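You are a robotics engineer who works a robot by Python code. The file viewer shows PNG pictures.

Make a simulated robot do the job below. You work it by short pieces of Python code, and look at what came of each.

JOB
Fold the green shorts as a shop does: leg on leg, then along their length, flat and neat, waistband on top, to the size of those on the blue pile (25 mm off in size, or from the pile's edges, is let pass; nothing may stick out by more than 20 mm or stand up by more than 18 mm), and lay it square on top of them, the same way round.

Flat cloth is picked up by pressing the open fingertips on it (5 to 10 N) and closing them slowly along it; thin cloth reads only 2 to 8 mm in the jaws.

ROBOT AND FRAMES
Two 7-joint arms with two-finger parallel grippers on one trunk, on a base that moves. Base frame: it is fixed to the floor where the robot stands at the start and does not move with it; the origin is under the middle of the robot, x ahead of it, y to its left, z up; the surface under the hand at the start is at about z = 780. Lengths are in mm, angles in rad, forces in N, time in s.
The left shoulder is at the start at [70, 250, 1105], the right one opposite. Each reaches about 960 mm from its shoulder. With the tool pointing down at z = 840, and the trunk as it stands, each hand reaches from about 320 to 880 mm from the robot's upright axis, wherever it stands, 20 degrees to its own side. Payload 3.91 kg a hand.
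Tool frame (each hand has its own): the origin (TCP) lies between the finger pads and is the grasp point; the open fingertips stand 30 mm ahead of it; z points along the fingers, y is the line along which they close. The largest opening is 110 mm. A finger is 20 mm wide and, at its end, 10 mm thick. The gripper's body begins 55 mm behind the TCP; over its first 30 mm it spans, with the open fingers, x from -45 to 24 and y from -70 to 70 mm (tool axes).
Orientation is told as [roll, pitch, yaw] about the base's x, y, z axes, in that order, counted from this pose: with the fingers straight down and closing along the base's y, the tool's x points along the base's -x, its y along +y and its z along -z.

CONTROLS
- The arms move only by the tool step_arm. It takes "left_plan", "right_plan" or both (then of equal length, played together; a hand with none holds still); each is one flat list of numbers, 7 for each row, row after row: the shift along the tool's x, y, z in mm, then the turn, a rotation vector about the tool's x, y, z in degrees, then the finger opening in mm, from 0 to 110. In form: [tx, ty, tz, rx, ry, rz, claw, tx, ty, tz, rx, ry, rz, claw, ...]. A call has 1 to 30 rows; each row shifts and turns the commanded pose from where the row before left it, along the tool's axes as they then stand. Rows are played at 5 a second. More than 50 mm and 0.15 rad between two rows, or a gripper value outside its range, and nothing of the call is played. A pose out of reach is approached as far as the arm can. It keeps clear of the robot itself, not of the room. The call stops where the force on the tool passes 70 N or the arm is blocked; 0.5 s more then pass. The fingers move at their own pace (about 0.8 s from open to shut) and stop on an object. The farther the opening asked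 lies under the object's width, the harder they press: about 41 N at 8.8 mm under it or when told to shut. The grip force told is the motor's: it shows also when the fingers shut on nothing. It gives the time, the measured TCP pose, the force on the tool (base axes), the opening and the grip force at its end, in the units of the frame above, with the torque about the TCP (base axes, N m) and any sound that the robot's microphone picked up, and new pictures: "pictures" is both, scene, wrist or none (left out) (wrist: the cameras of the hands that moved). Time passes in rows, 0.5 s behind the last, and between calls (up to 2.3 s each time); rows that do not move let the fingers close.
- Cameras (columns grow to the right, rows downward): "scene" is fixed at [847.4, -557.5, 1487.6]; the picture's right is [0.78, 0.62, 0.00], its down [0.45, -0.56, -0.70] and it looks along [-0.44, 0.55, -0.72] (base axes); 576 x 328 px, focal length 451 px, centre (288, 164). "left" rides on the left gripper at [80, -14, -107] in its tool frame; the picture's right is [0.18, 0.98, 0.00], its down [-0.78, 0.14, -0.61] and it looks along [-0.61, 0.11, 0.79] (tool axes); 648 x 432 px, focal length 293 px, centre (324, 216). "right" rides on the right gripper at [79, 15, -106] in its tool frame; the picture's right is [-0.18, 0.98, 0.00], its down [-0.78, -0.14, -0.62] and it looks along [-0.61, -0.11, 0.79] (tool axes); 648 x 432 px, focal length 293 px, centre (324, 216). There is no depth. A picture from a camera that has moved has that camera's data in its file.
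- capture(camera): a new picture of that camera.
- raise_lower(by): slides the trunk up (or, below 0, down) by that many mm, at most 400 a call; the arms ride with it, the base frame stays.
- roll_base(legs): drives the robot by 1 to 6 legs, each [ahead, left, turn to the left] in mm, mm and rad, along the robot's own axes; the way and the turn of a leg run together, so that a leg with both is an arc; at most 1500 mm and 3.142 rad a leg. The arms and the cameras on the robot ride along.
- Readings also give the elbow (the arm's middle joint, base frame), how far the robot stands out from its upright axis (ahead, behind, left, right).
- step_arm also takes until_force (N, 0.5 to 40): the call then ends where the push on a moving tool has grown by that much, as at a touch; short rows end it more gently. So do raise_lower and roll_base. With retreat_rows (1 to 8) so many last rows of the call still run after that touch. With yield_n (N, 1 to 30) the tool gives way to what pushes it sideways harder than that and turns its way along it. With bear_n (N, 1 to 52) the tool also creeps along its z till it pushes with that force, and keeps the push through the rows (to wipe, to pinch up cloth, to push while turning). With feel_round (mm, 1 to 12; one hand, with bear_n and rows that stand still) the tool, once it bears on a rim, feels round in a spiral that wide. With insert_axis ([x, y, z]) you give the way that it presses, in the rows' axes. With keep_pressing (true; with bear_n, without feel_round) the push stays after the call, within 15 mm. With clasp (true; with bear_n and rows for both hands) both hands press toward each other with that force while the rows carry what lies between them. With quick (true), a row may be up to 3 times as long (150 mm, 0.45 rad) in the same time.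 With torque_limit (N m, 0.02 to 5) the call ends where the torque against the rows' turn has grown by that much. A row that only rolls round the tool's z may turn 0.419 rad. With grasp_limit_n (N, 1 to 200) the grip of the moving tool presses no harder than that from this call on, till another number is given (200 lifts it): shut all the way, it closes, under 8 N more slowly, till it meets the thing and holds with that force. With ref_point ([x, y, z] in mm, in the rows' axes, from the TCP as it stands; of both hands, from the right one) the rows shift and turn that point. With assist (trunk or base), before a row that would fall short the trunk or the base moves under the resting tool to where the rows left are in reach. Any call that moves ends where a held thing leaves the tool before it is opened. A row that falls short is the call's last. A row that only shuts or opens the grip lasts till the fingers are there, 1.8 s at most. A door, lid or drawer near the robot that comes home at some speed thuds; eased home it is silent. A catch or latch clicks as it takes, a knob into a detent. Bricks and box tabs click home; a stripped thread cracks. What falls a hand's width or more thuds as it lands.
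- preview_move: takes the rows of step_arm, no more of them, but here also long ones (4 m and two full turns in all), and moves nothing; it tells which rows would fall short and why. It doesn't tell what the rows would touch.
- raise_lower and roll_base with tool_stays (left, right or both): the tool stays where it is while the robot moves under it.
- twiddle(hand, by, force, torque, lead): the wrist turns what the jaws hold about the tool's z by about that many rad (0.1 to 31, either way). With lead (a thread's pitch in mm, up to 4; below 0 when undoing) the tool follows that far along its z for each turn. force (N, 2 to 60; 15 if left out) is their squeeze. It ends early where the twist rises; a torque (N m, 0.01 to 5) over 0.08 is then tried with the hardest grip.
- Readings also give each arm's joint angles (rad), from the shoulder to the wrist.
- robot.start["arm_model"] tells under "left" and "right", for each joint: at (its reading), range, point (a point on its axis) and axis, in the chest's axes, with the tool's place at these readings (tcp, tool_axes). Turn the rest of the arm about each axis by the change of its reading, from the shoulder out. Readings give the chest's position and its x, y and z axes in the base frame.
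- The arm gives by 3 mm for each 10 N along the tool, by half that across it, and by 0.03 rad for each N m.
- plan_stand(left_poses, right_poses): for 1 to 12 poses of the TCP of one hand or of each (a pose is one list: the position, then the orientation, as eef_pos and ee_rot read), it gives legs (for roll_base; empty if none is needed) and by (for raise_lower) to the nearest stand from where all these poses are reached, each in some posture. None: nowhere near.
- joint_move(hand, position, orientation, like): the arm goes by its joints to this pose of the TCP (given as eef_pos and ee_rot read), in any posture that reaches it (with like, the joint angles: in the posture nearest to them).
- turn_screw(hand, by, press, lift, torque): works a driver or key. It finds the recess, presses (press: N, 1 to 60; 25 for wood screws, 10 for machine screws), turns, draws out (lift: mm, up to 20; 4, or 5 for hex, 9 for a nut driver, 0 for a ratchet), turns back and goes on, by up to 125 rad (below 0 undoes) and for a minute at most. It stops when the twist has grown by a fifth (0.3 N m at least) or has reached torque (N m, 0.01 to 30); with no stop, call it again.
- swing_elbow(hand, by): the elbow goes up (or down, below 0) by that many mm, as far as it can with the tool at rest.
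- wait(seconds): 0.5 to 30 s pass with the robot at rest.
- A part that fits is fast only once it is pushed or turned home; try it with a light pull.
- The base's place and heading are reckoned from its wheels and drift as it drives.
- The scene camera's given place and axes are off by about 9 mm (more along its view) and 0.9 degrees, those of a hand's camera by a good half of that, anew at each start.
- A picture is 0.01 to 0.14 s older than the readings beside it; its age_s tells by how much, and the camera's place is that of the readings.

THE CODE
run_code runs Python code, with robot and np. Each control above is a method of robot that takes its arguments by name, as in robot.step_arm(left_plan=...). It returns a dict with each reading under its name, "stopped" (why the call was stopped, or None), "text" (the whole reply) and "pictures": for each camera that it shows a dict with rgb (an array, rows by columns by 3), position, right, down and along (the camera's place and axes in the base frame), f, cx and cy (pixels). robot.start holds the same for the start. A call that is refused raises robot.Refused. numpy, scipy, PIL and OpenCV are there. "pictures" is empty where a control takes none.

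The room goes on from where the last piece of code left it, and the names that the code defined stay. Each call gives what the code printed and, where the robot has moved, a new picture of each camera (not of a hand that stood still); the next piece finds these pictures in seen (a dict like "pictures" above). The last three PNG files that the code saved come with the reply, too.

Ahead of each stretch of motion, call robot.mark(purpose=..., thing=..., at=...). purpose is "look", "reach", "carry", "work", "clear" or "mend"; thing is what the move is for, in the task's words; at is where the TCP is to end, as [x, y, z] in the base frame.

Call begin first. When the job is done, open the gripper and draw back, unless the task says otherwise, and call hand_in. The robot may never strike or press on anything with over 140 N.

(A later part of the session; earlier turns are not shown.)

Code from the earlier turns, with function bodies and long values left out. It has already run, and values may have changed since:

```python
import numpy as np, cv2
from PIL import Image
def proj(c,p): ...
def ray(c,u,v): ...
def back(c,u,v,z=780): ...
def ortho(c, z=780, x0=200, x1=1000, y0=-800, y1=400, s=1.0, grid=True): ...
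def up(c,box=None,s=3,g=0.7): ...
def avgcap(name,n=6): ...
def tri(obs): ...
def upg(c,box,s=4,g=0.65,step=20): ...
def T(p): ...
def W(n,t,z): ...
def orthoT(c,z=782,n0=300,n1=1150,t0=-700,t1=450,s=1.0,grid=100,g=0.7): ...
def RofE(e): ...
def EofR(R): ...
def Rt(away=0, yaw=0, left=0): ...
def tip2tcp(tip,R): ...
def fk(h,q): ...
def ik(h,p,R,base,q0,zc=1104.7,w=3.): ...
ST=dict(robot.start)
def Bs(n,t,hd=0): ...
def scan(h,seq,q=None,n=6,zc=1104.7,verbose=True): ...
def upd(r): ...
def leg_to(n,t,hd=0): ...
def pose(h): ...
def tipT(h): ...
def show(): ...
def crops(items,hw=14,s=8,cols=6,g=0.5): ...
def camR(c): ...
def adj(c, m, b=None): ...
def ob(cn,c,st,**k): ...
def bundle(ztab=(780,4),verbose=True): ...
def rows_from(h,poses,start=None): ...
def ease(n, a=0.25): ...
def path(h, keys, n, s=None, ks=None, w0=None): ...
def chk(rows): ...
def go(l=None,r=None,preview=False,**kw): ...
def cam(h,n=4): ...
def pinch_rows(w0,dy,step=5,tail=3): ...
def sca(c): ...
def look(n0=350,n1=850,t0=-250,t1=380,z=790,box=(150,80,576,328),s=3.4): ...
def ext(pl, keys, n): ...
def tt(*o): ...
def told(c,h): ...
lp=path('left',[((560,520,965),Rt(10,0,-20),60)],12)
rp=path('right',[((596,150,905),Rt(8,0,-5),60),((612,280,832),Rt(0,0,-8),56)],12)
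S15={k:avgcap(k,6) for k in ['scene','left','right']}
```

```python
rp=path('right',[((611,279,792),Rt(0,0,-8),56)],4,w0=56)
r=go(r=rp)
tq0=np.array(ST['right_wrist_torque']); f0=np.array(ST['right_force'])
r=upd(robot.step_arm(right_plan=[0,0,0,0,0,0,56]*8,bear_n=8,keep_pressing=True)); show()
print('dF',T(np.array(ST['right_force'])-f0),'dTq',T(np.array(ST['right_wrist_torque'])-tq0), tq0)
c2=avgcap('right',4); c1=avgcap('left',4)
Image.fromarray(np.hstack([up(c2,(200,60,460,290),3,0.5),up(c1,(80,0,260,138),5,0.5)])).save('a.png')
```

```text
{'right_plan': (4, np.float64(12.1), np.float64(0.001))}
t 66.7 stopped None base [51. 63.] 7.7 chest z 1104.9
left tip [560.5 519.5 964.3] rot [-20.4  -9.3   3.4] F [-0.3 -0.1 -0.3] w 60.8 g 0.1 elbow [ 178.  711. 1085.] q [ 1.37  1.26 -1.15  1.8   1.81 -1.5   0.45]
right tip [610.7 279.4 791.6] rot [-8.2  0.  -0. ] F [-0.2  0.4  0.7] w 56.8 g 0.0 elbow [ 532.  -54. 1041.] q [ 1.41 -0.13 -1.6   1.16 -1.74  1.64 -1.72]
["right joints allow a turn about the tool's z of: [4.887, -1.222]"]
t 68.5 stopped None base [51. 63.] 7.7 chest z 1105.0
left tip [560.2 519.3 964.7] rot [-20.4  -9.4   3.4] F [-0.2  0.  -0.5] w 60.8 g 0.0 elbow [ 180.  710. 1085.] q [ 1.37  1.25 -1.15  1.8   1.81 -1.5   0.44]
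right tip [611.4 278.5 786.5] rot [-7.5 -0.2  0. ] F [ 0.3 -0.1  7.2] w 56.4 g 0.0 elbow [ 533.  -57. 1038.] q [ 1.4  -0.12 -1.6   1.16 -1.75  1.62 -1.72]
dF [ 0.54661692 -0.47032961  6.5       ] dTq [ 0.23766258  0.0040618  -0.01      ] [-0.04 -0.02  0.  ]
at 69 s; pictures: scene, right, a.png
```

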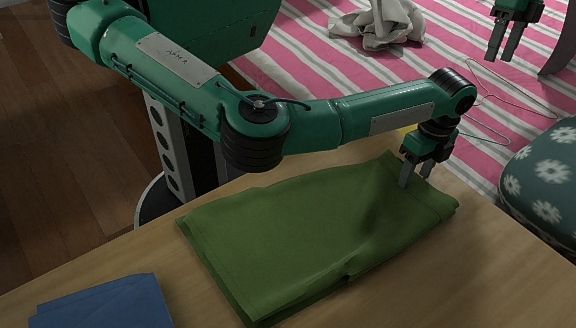

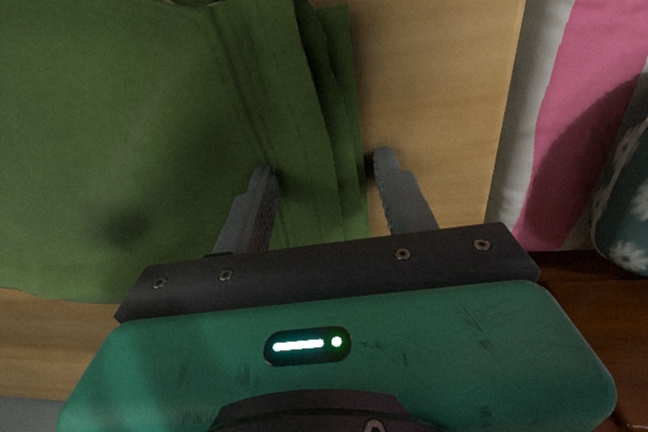

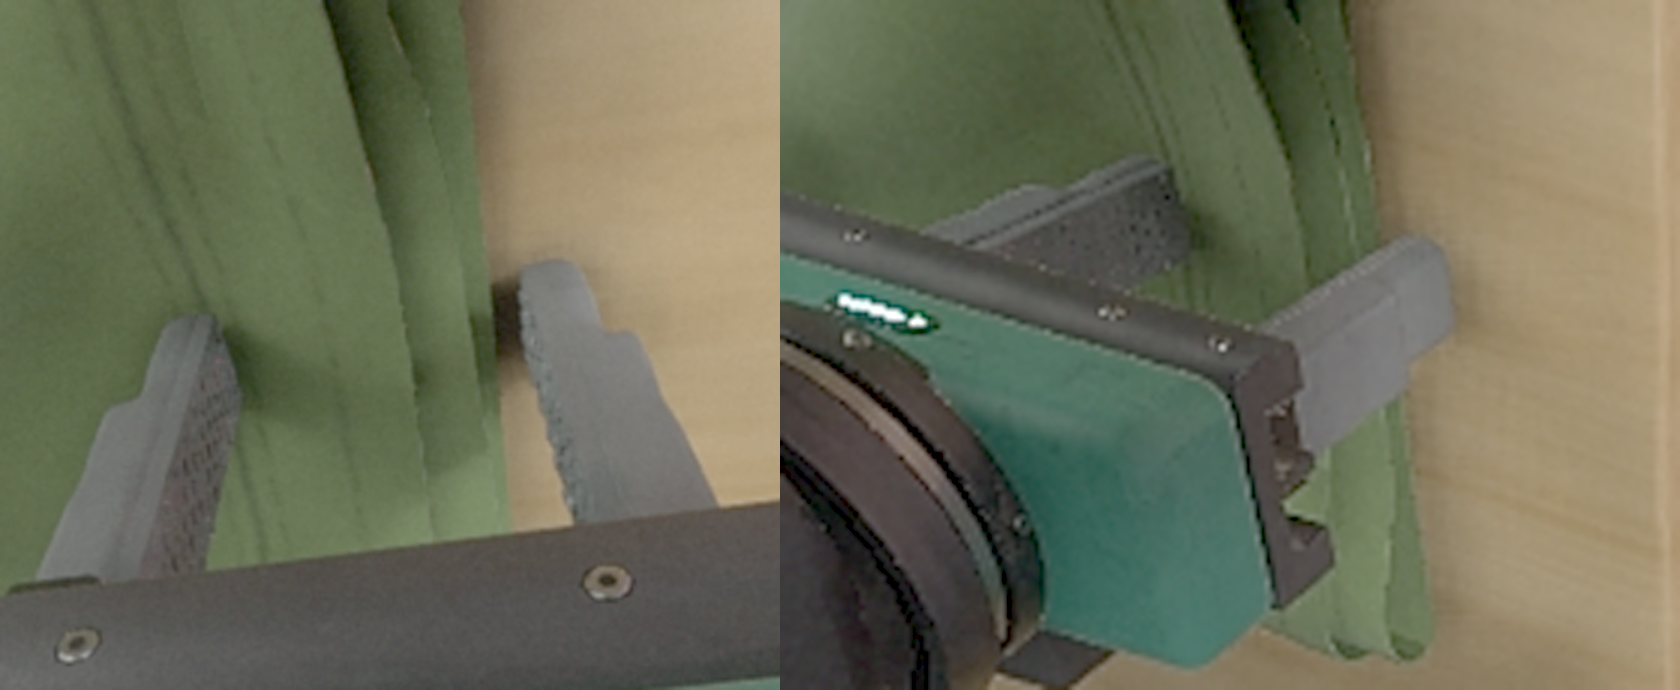

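```python
def edge_pose(n,t_in,z_out,w,th,Rf=None):
    R=Rt(0,0,-th) if Rf is None else Rf(th)
    a=T(R@np.array([0,-w/2,30.])); b=T(R@np.array([0,w/2+5,30.]))
    return W(n-a[0],t_in-a[1],z_out-b[2]),R,float(w)
sched=[(56,8.2),(51,6.8),(46,7.2),(41,7.9),(36,8.9),(31,10.1)]
ps=[edge_pose(611,250,782,w,th) for w,th in sched]
rows=rows_from('right',ps[1:],start=ps[0][:2]); print(np.round(np.reshape(rows,(-1,7)),1))
robot.mark(purpose='work',thing='pinch up the waistband of the green shorts',at=[float(v) for v in edge_pose(611,250,782,18,14)[0]])
r=upd(robot.step_arm(right_plan=rows,bear_n=8,keep_pressing=True)); show()
print('dF',T(np.array(ST['right_force'])-f0),'dTq',T(np.array(ST['right_wrist_torque'])-tq0))
c2=avgcap('right',4); c1=avgcap('left',4)
Image.fromarray(np.hstack([up(c2,(200,60,460,290),3,0.5),up(c1,(80,0,260,138),5,0.5)])).save('a.png')
```

```text
[[-0.  -2.9  1.4 -1.4 -0.  -0.  51. ]
 [ 0.  -2.3  0.4  0.4  0.   0.  46. ]
 [-0.  -2.1  0.3  0.7 -0.  -0.  41. ]
 [ 0.  -2.   0.3  1.   0.  -0.  36. ]
 [-0.  -1.9  0.4  1.2 -0.   0.  31. ]]
t 69.8 stopped None base [51. 63.] 7.7 chest z 1105.0
left tip [560.2 519.9 964.4] rot [-20.4  -9.4   3.4] F [-0.2  0.1 -0.6] w 60.8 g 0.0 elbow [ 179.  711. 1085.] q [ 1.37  1.25 -1.15  1.8   1.81 -1.5   0.45]
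right tip [610.5 268.3 785.7] rot [-9.2  0.   0.1] F [1.3 3.9 8.3] w 31.2 g 2.1 elbow [ 534.  -62. 1039.] q [ 1.4  -0.1  -1.61  1.18 -1.74  1.64 -1.72]
dF [1.5048307  3.53489527 7.6       ] dTq [ 0.19600801 -0.06986314 -0.03      ]
at 70 s; pictures: scene, right, a.png
```

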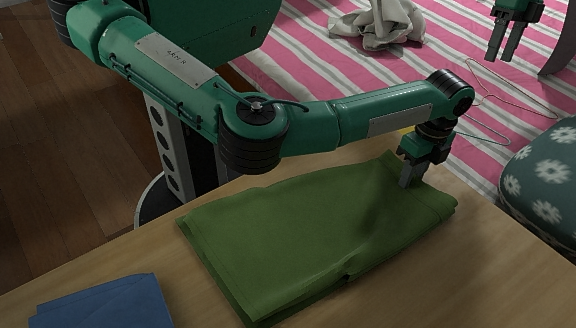

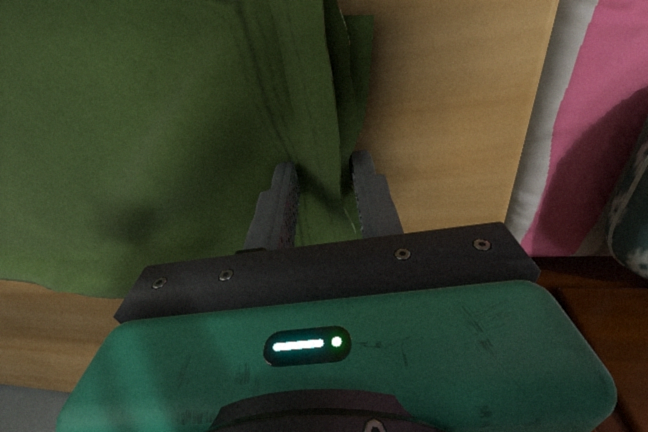

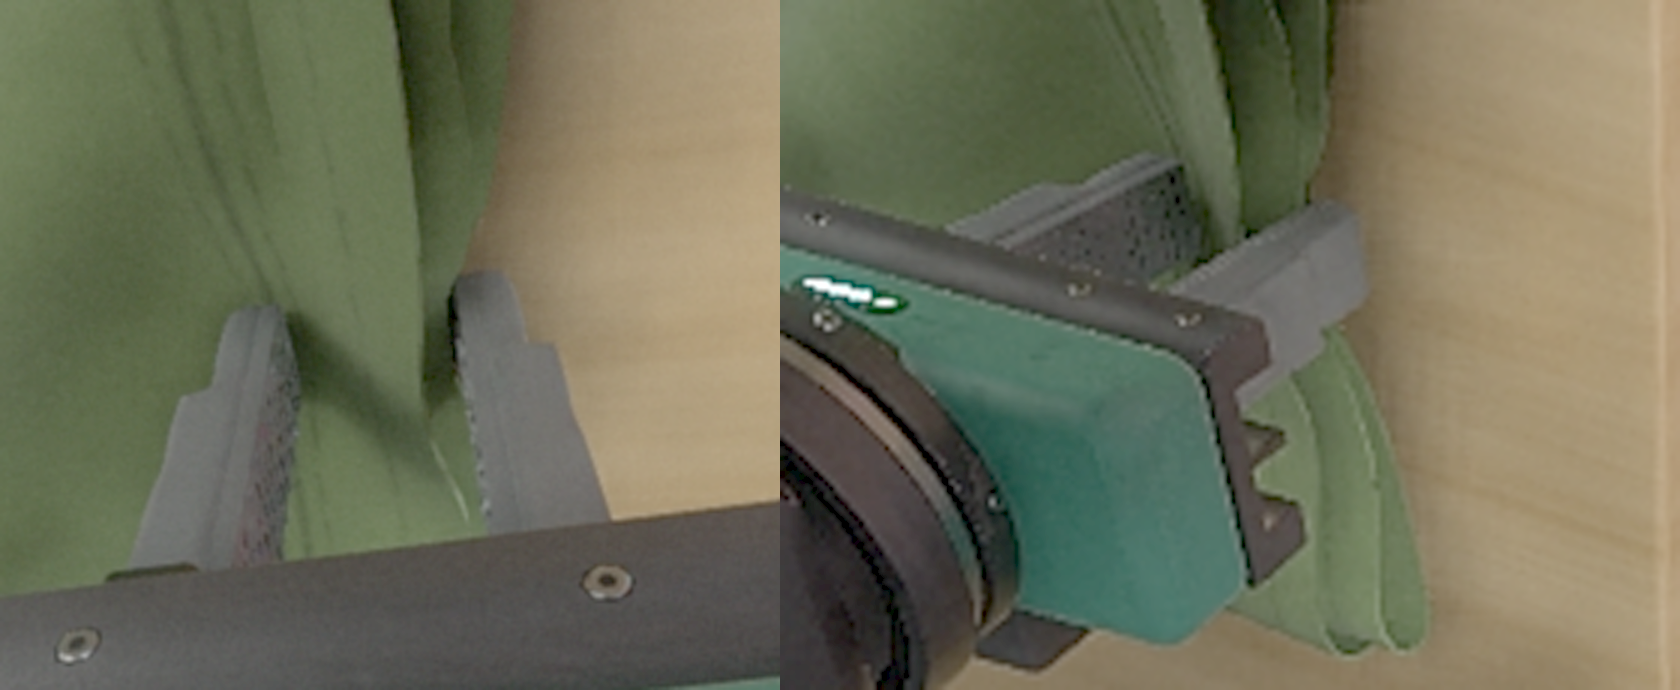

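```python
sched=[(31,10.1),(26,11.6),(21,13.5),(16,15)]
ps=[edge_pose(611,250,782,w,th) for w,th in sched]
rows=rows_from('right',ps[1:],start=ps[0][:2])+[0,0,0,0,0,0,0]*2
r=upd(robot.step_arm(right_plan=rows,bear_n=7)); show()
c2=avgcap('right',4); c1=avgcap('left',4)
Image.fromarray(np.hstack([up(c2,(200,60,460,290),3,0.5),up(c1,(80,0,260,138),5,0.5)])).save('a.png')
```

```text
t 71.2 stopped None base [51. 63.] 7.7 chest z 1105.0
left tip [560.2 519.5 964.6] rot [-20.4  -9.4   3.4] F [-0.3  0.1 -0.3] w 60.8 g 0.1 elbow [ 180.  711. 1085.] q [ 1.37  1.25 -1.15  1.8   1.81 -1.5   0.45]
right tip [610.9 259.4 788.5] rot [-14.8  -0.2   0.3] F [-0.3  1.3  9.6] w 8.8 g 32.3 elbow [ 531.  -47. 1045.] q [ 1.42 -0.14 -1.64  1.13 -1.73  1.72 -1.73]
at 71 s; pictures: scene, right, a.png
```

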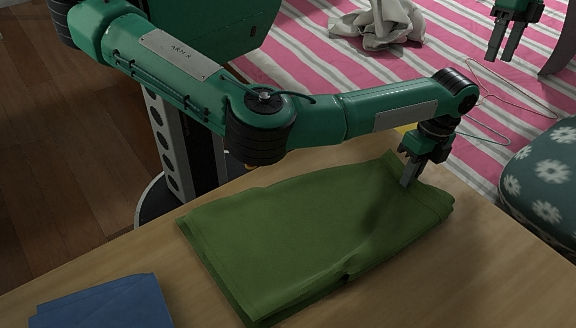

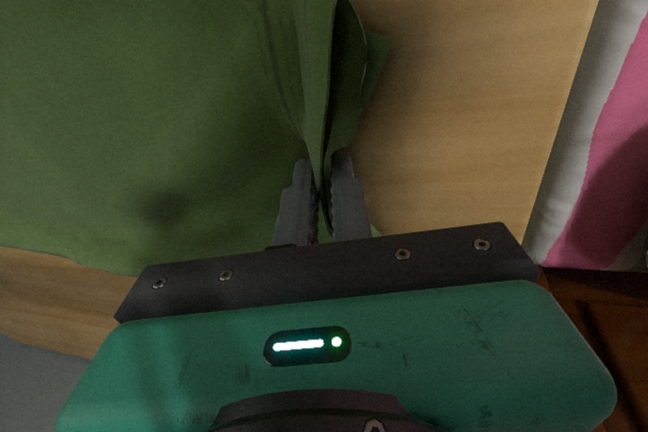

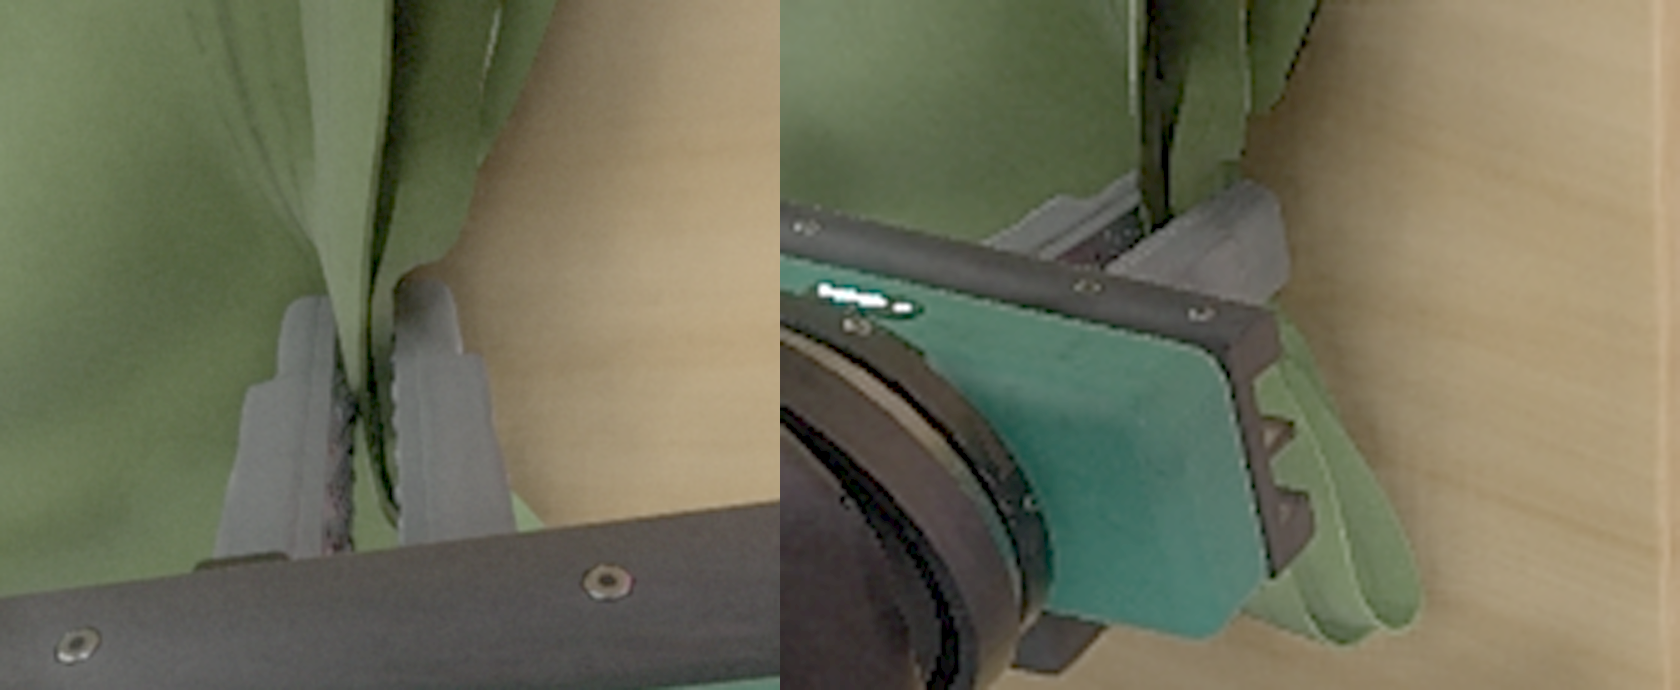

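```python
robot.mark(purpose='work',thing='fold the waistband of the green shorts over the legs',at=[float(v) for v in tip2tcp((612,-205,825),Rt(0,0,50))])
rp=path('right',[((611,228,845),Rt(0,0,-15),0),((611,135,935),Rt(0,0,-6),0),((611,25,995),Rt(0,0,8),0)],16,w0=0)
r=go(r=rp)
S16=look()
```

```text
{'right_plan': (16, np.float64(25.7), np.float64(0.047))}
t 74.8 stopped None base [51. 63.] 7.7 chest z 1101.3
left tip [560.4 519.4 964.4] rot [-20.4  -9.3   3.4] F [-0.3  0.3 -0.5] w 60.8 g 0.1 elbow [ 178.  711. 1082.] q [ 1.37  1.26 -1.14  1.79  1.81 -1.51  0.44]
right tip [610.2  23.1 990.6] rot [ 8.1  0.1 -0.3] F [-0.2  0.1 -0.9] w 7.2 g 26.4 elbow [ 513. -356. 1121.] q [ 1.62  0.65 -1.34  1.87 -1.43  1.67 -1.77]
["right joints allow a turn about the tool's z of: [4.887, -1.222]"]
at 75 s; pictures: scene, right, a.png, b.png
```

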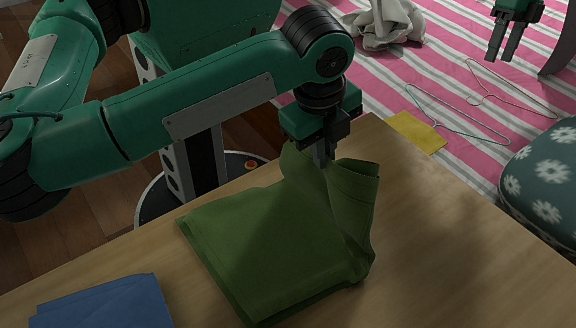

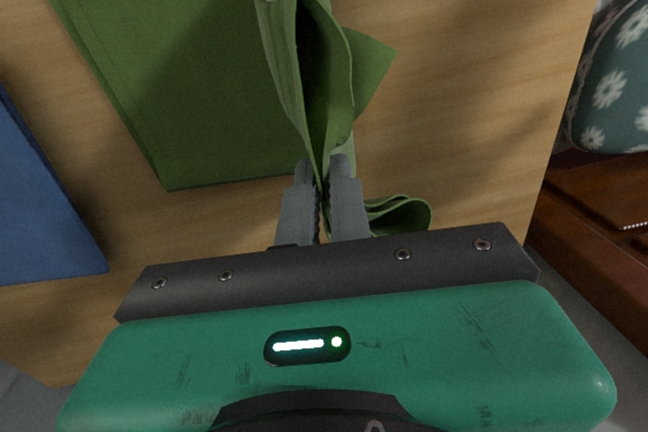

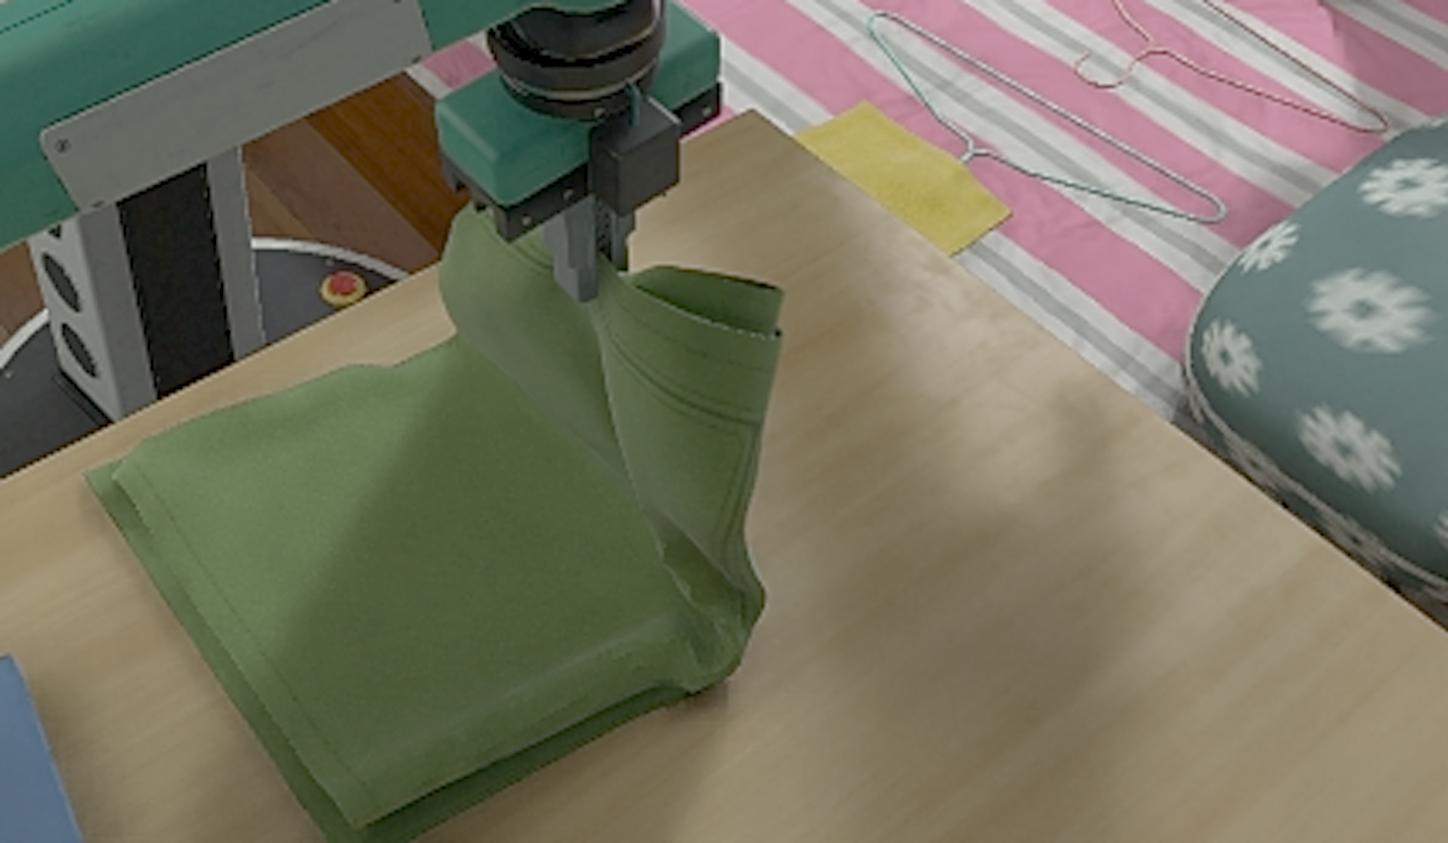

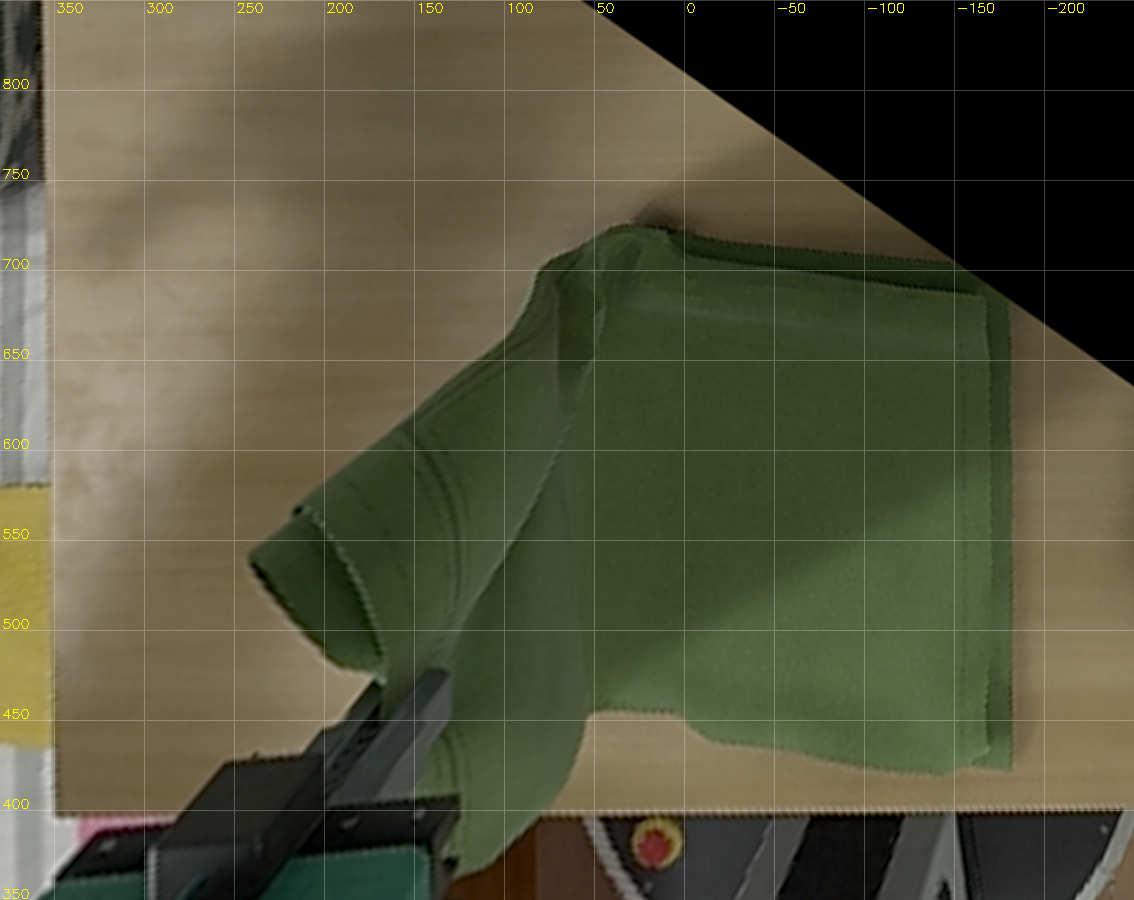

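```python
rp=path('right',[((611,-50,955),Rt(0,0,24),0),((611,-120,892),Rt(0,0,40),0),((611,-178,835),Rt(0,0,50),0)],15,w0=0)
r=go(r=rp)
S17=look(t0=-330,t1=250)
```

```text
{'right_plan': (15, np.float64(23.0), np.float64(0.071))}
t 79.6 stopped None base [51. 63.] 7.7 chest z 1105.7
left tip [560.5 518.5 964.7] rot [-20.3  -9.3   3.4] F [-0.3  0.1 -0.5] w 60.8 g 0.0 elbow [ 178.  711. 1085.] q [ 1.36  1.26 -1.15  1.79  1.81 -1.5   0.44]
right tip [ 611.5 -177.7  834.6] rot [50.2  0.  -0.1] F [ 0.4 -0.3 -0.7] w 6.8 g 24.8 elbow [ 301. -543. 1044.] q [ 0.92  1.33 -1.16  1.83 -0.93  0.99 -2.86]
["right joints allow a turn about the tool's z of: [5.934, -0.175]"]
at 80 s; pictures: scene, right, a.png, b.png
```

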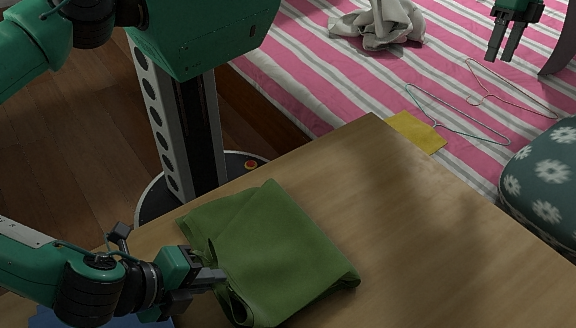

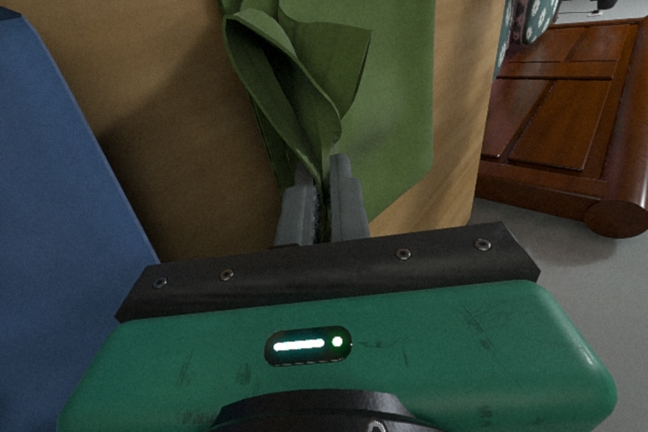

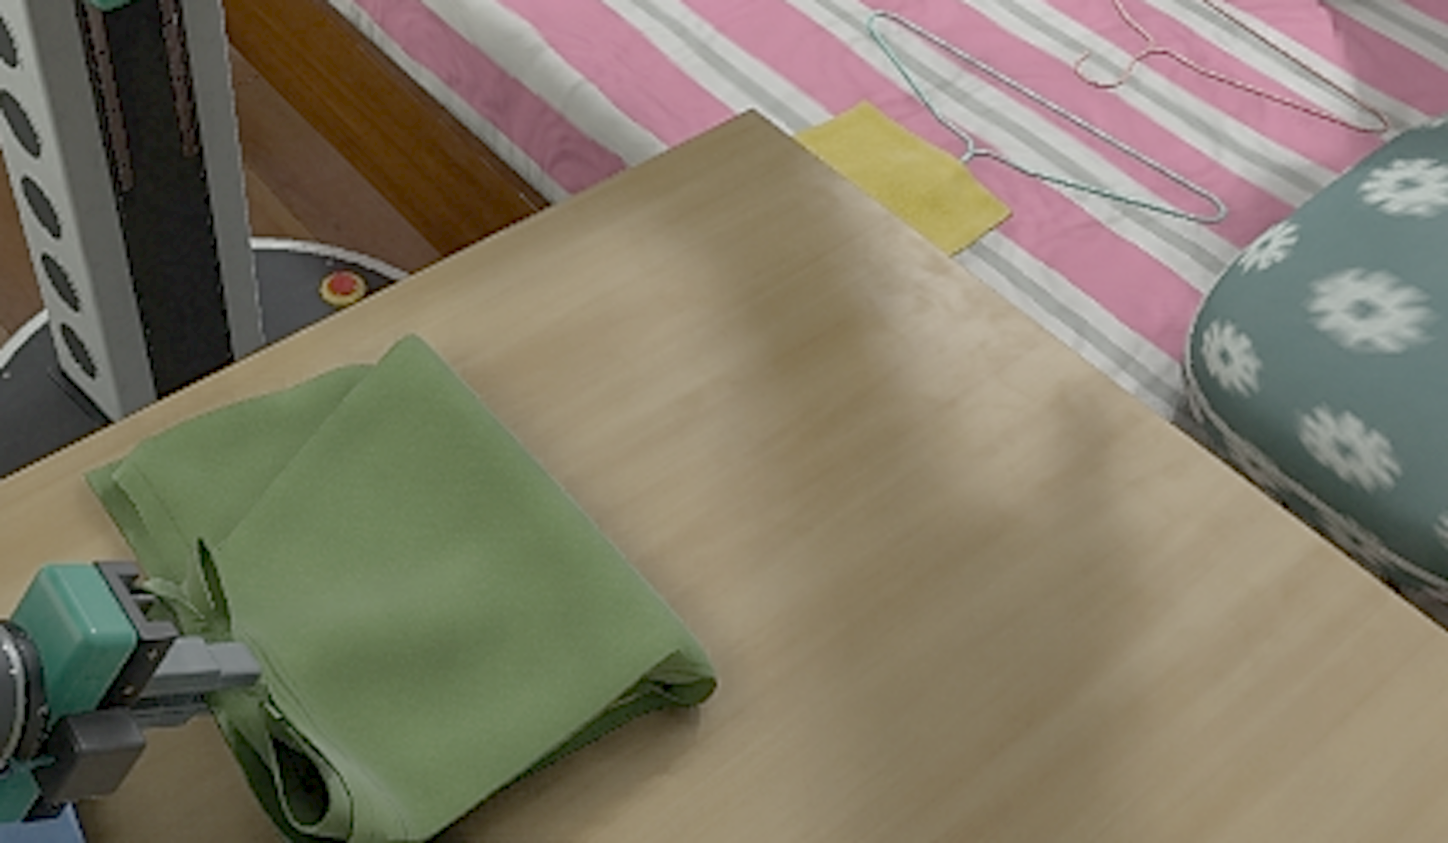

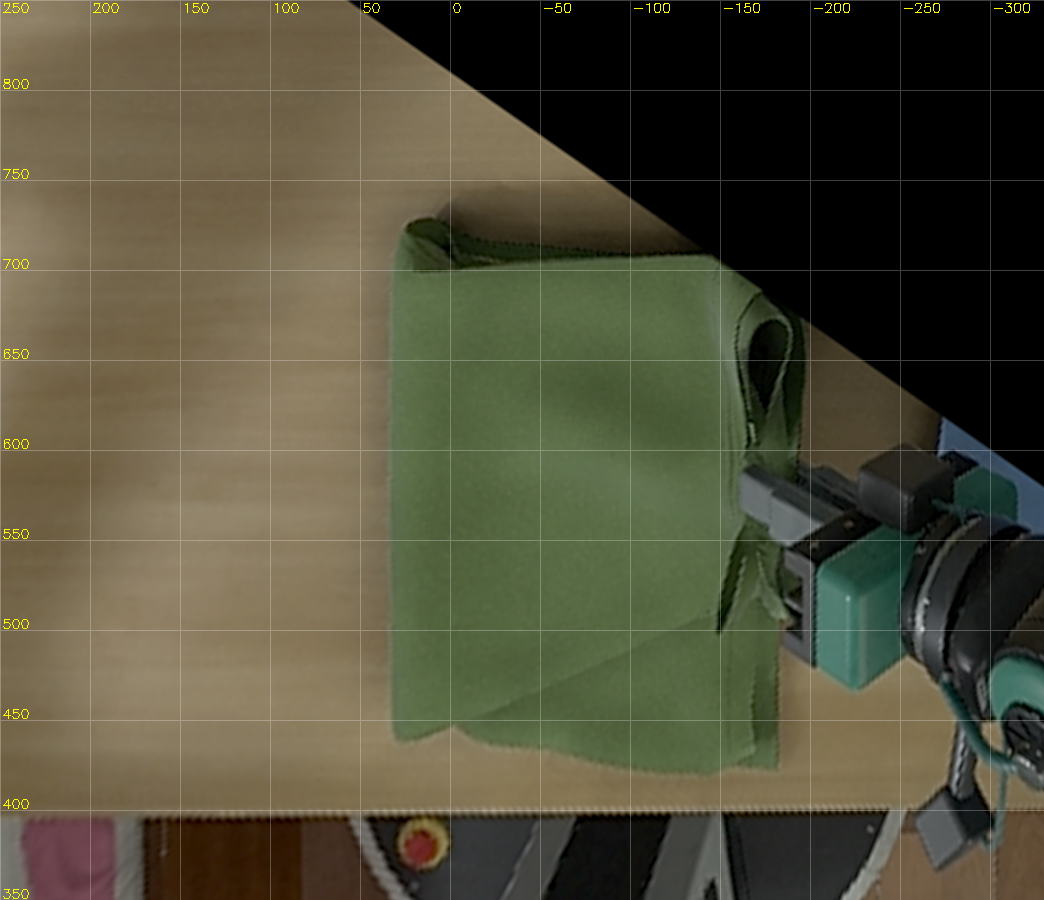

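```python
rp=path('right',[((612,-197,813),Rt(0,0,50),0)],4,w0=0)
r=go(r=rp)
robot.mark(purpose='clear',thing='waistband of the green shorts',at=[float(v) for v in tip2tcp((614,-235,900),Rt(0,-90,25))])
rp=[(pose('right')[0],pose('right')[1],26.)]
rp+=ext(rp,[((612,-250,842),Rt(0,0,46),34)],5)
rp+=ext(rp,[((612,-240,885),Rt(0,-45,35),60),((614,-180,905),Rt(0,-90,25),85)],15)
b0=tuple(ST['robot x, y, heading'])
scan('right',[((612,-197,813),Rt(0,0,50),b0),((612,-250,842),Rt(0,0,46),b0),((612,-240,885),Rt(0,-45,35),b0),((614,-180,905),Rt(0,-90,25),b0),((614,-230,795),Rt(0,-90,25),b0)],q=np.array(ST['right_joint angles']))
go(r=rp,preview=True)
```

```text
{'right_plan': (4, np.float64(8.7), np.float64(0.001))}
t 80.8 stopped None base [51. 63.] 7.7 chest z 1105.7
left tip [560.5 518.5 964.8] rot [-20.3  -9.3   3.4] F [-0.4 -0.  -0.6] w 60.8 g 0.1 elbow [ 178.  711. 1085.] q [ 1.36  1.26 -1.15  1.79  1.81 -1.5   0.44]
right tip [ 610.8 -196.8  812.4] rot [50.2  0.1 -0.1] F [ 0.5  0.  -0.8] w 6.8 g 24.4 elbow [ 295. -545. 1042.] q [ 0.87  1.34 -1.16  1.79 -0.89  0.99 -2.94]
["right joints allow a turn about the tool's z of: [6.109, 0.0]"]
right (612, -197, 813) [ 0.88  1.33 -1.16  1.78 -0.9   0.99 -2.93] 0.0 [ 299. -545. 1040.] [ 612. -366.  954.]
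right (612, -250, 842) [ 0.92  1.41 -1.13  1.75 -0.91  1.11 -2.94] 0.0 [ 279. -555. 1063.] [ 612. -408.  995.]
right (612, -240, 885) [ 1.09  1.39 -1.14  1.85 -1.13  1.24 -1.87] 0.0 [ 291. -552. 1072.] [ 612. -366. 1065.]
right (614, -180, 905) [ 1.24  1.24 -1.18  1.94 -1.34  1.36 -0.77] 0.0 [ 346. -526. 1066.] [ 614. -273. 1104.]
right (614, -230, 795) [ 1.06  1.3  -1.27  1.86 -1.38  1.17 -0.99] 0.0 [ 318. -538. 1051.] [ 614. -323.  994.]
{'right_plan': (21, np.float64(14.8), np.float64(0.16))}
every row is in reach
at 81 s; pictures: scene, right
```

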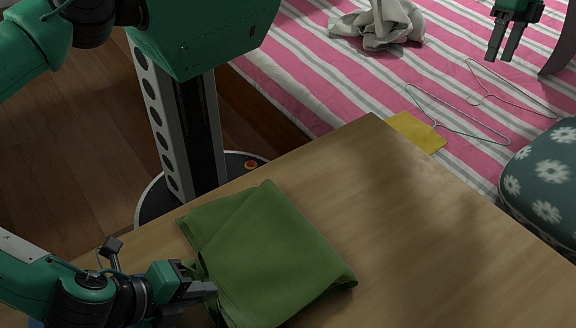

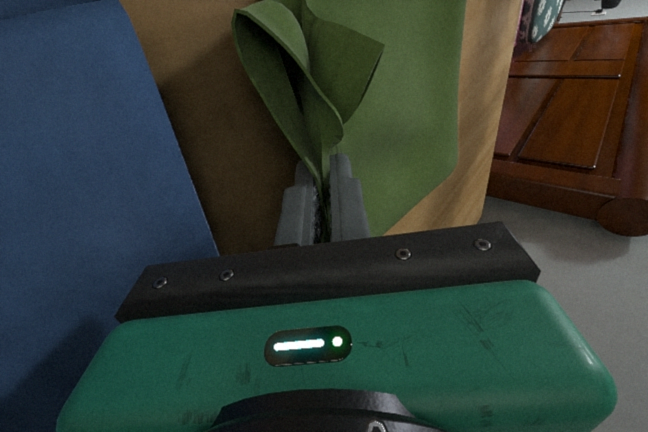

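```python
rp=[(pose('right')[0],pose('right')[1],26.)]
rp+=ext(rp,[((612,-240,840),Rt(0,0,44),34),((612,-245,885),Rt(0,-15,32),50)],9)
r=go(r=rp)
S18=look(t0=-330,t1=250,box=(100,150,400,328),s=5)
Image.fromarray(up(S18['right'],(150,0,550,260),3.5,0.45)).save('c.png')
```

```text
{'right_plan': (10, np.float64(14.4), np.float64(0.097))}
t 84.0 stopped None base [51. 63.] 7.7 chest z 1104.6
left tip [560.5 518.4 964.8] rot [-20.3  -9.3   3.4] F [-0.5  0.1 -0.4] w 60.8 g 0.0 elbow [ 179.  711. 1084.] q [ 1.37  1.25 -1.15  1.79  1.81 -1.5   0.44]
right tip [ 612.9 -245.4  885.7] rot [ 30.8   7.8 -12.7] F [ 0.3 -0.6  0.2] w 50.8 g 0.1 elbow [ 292. -551. 1075.] q [ 1.14  1.39 -1.17  1.86 -1.17  1.28 -2.37]
["right joints allow a turn about the tool's z of: [5.411, -0.524]"]
at 84 s; pictures: scene, right, a.png, b.png, c.png
```

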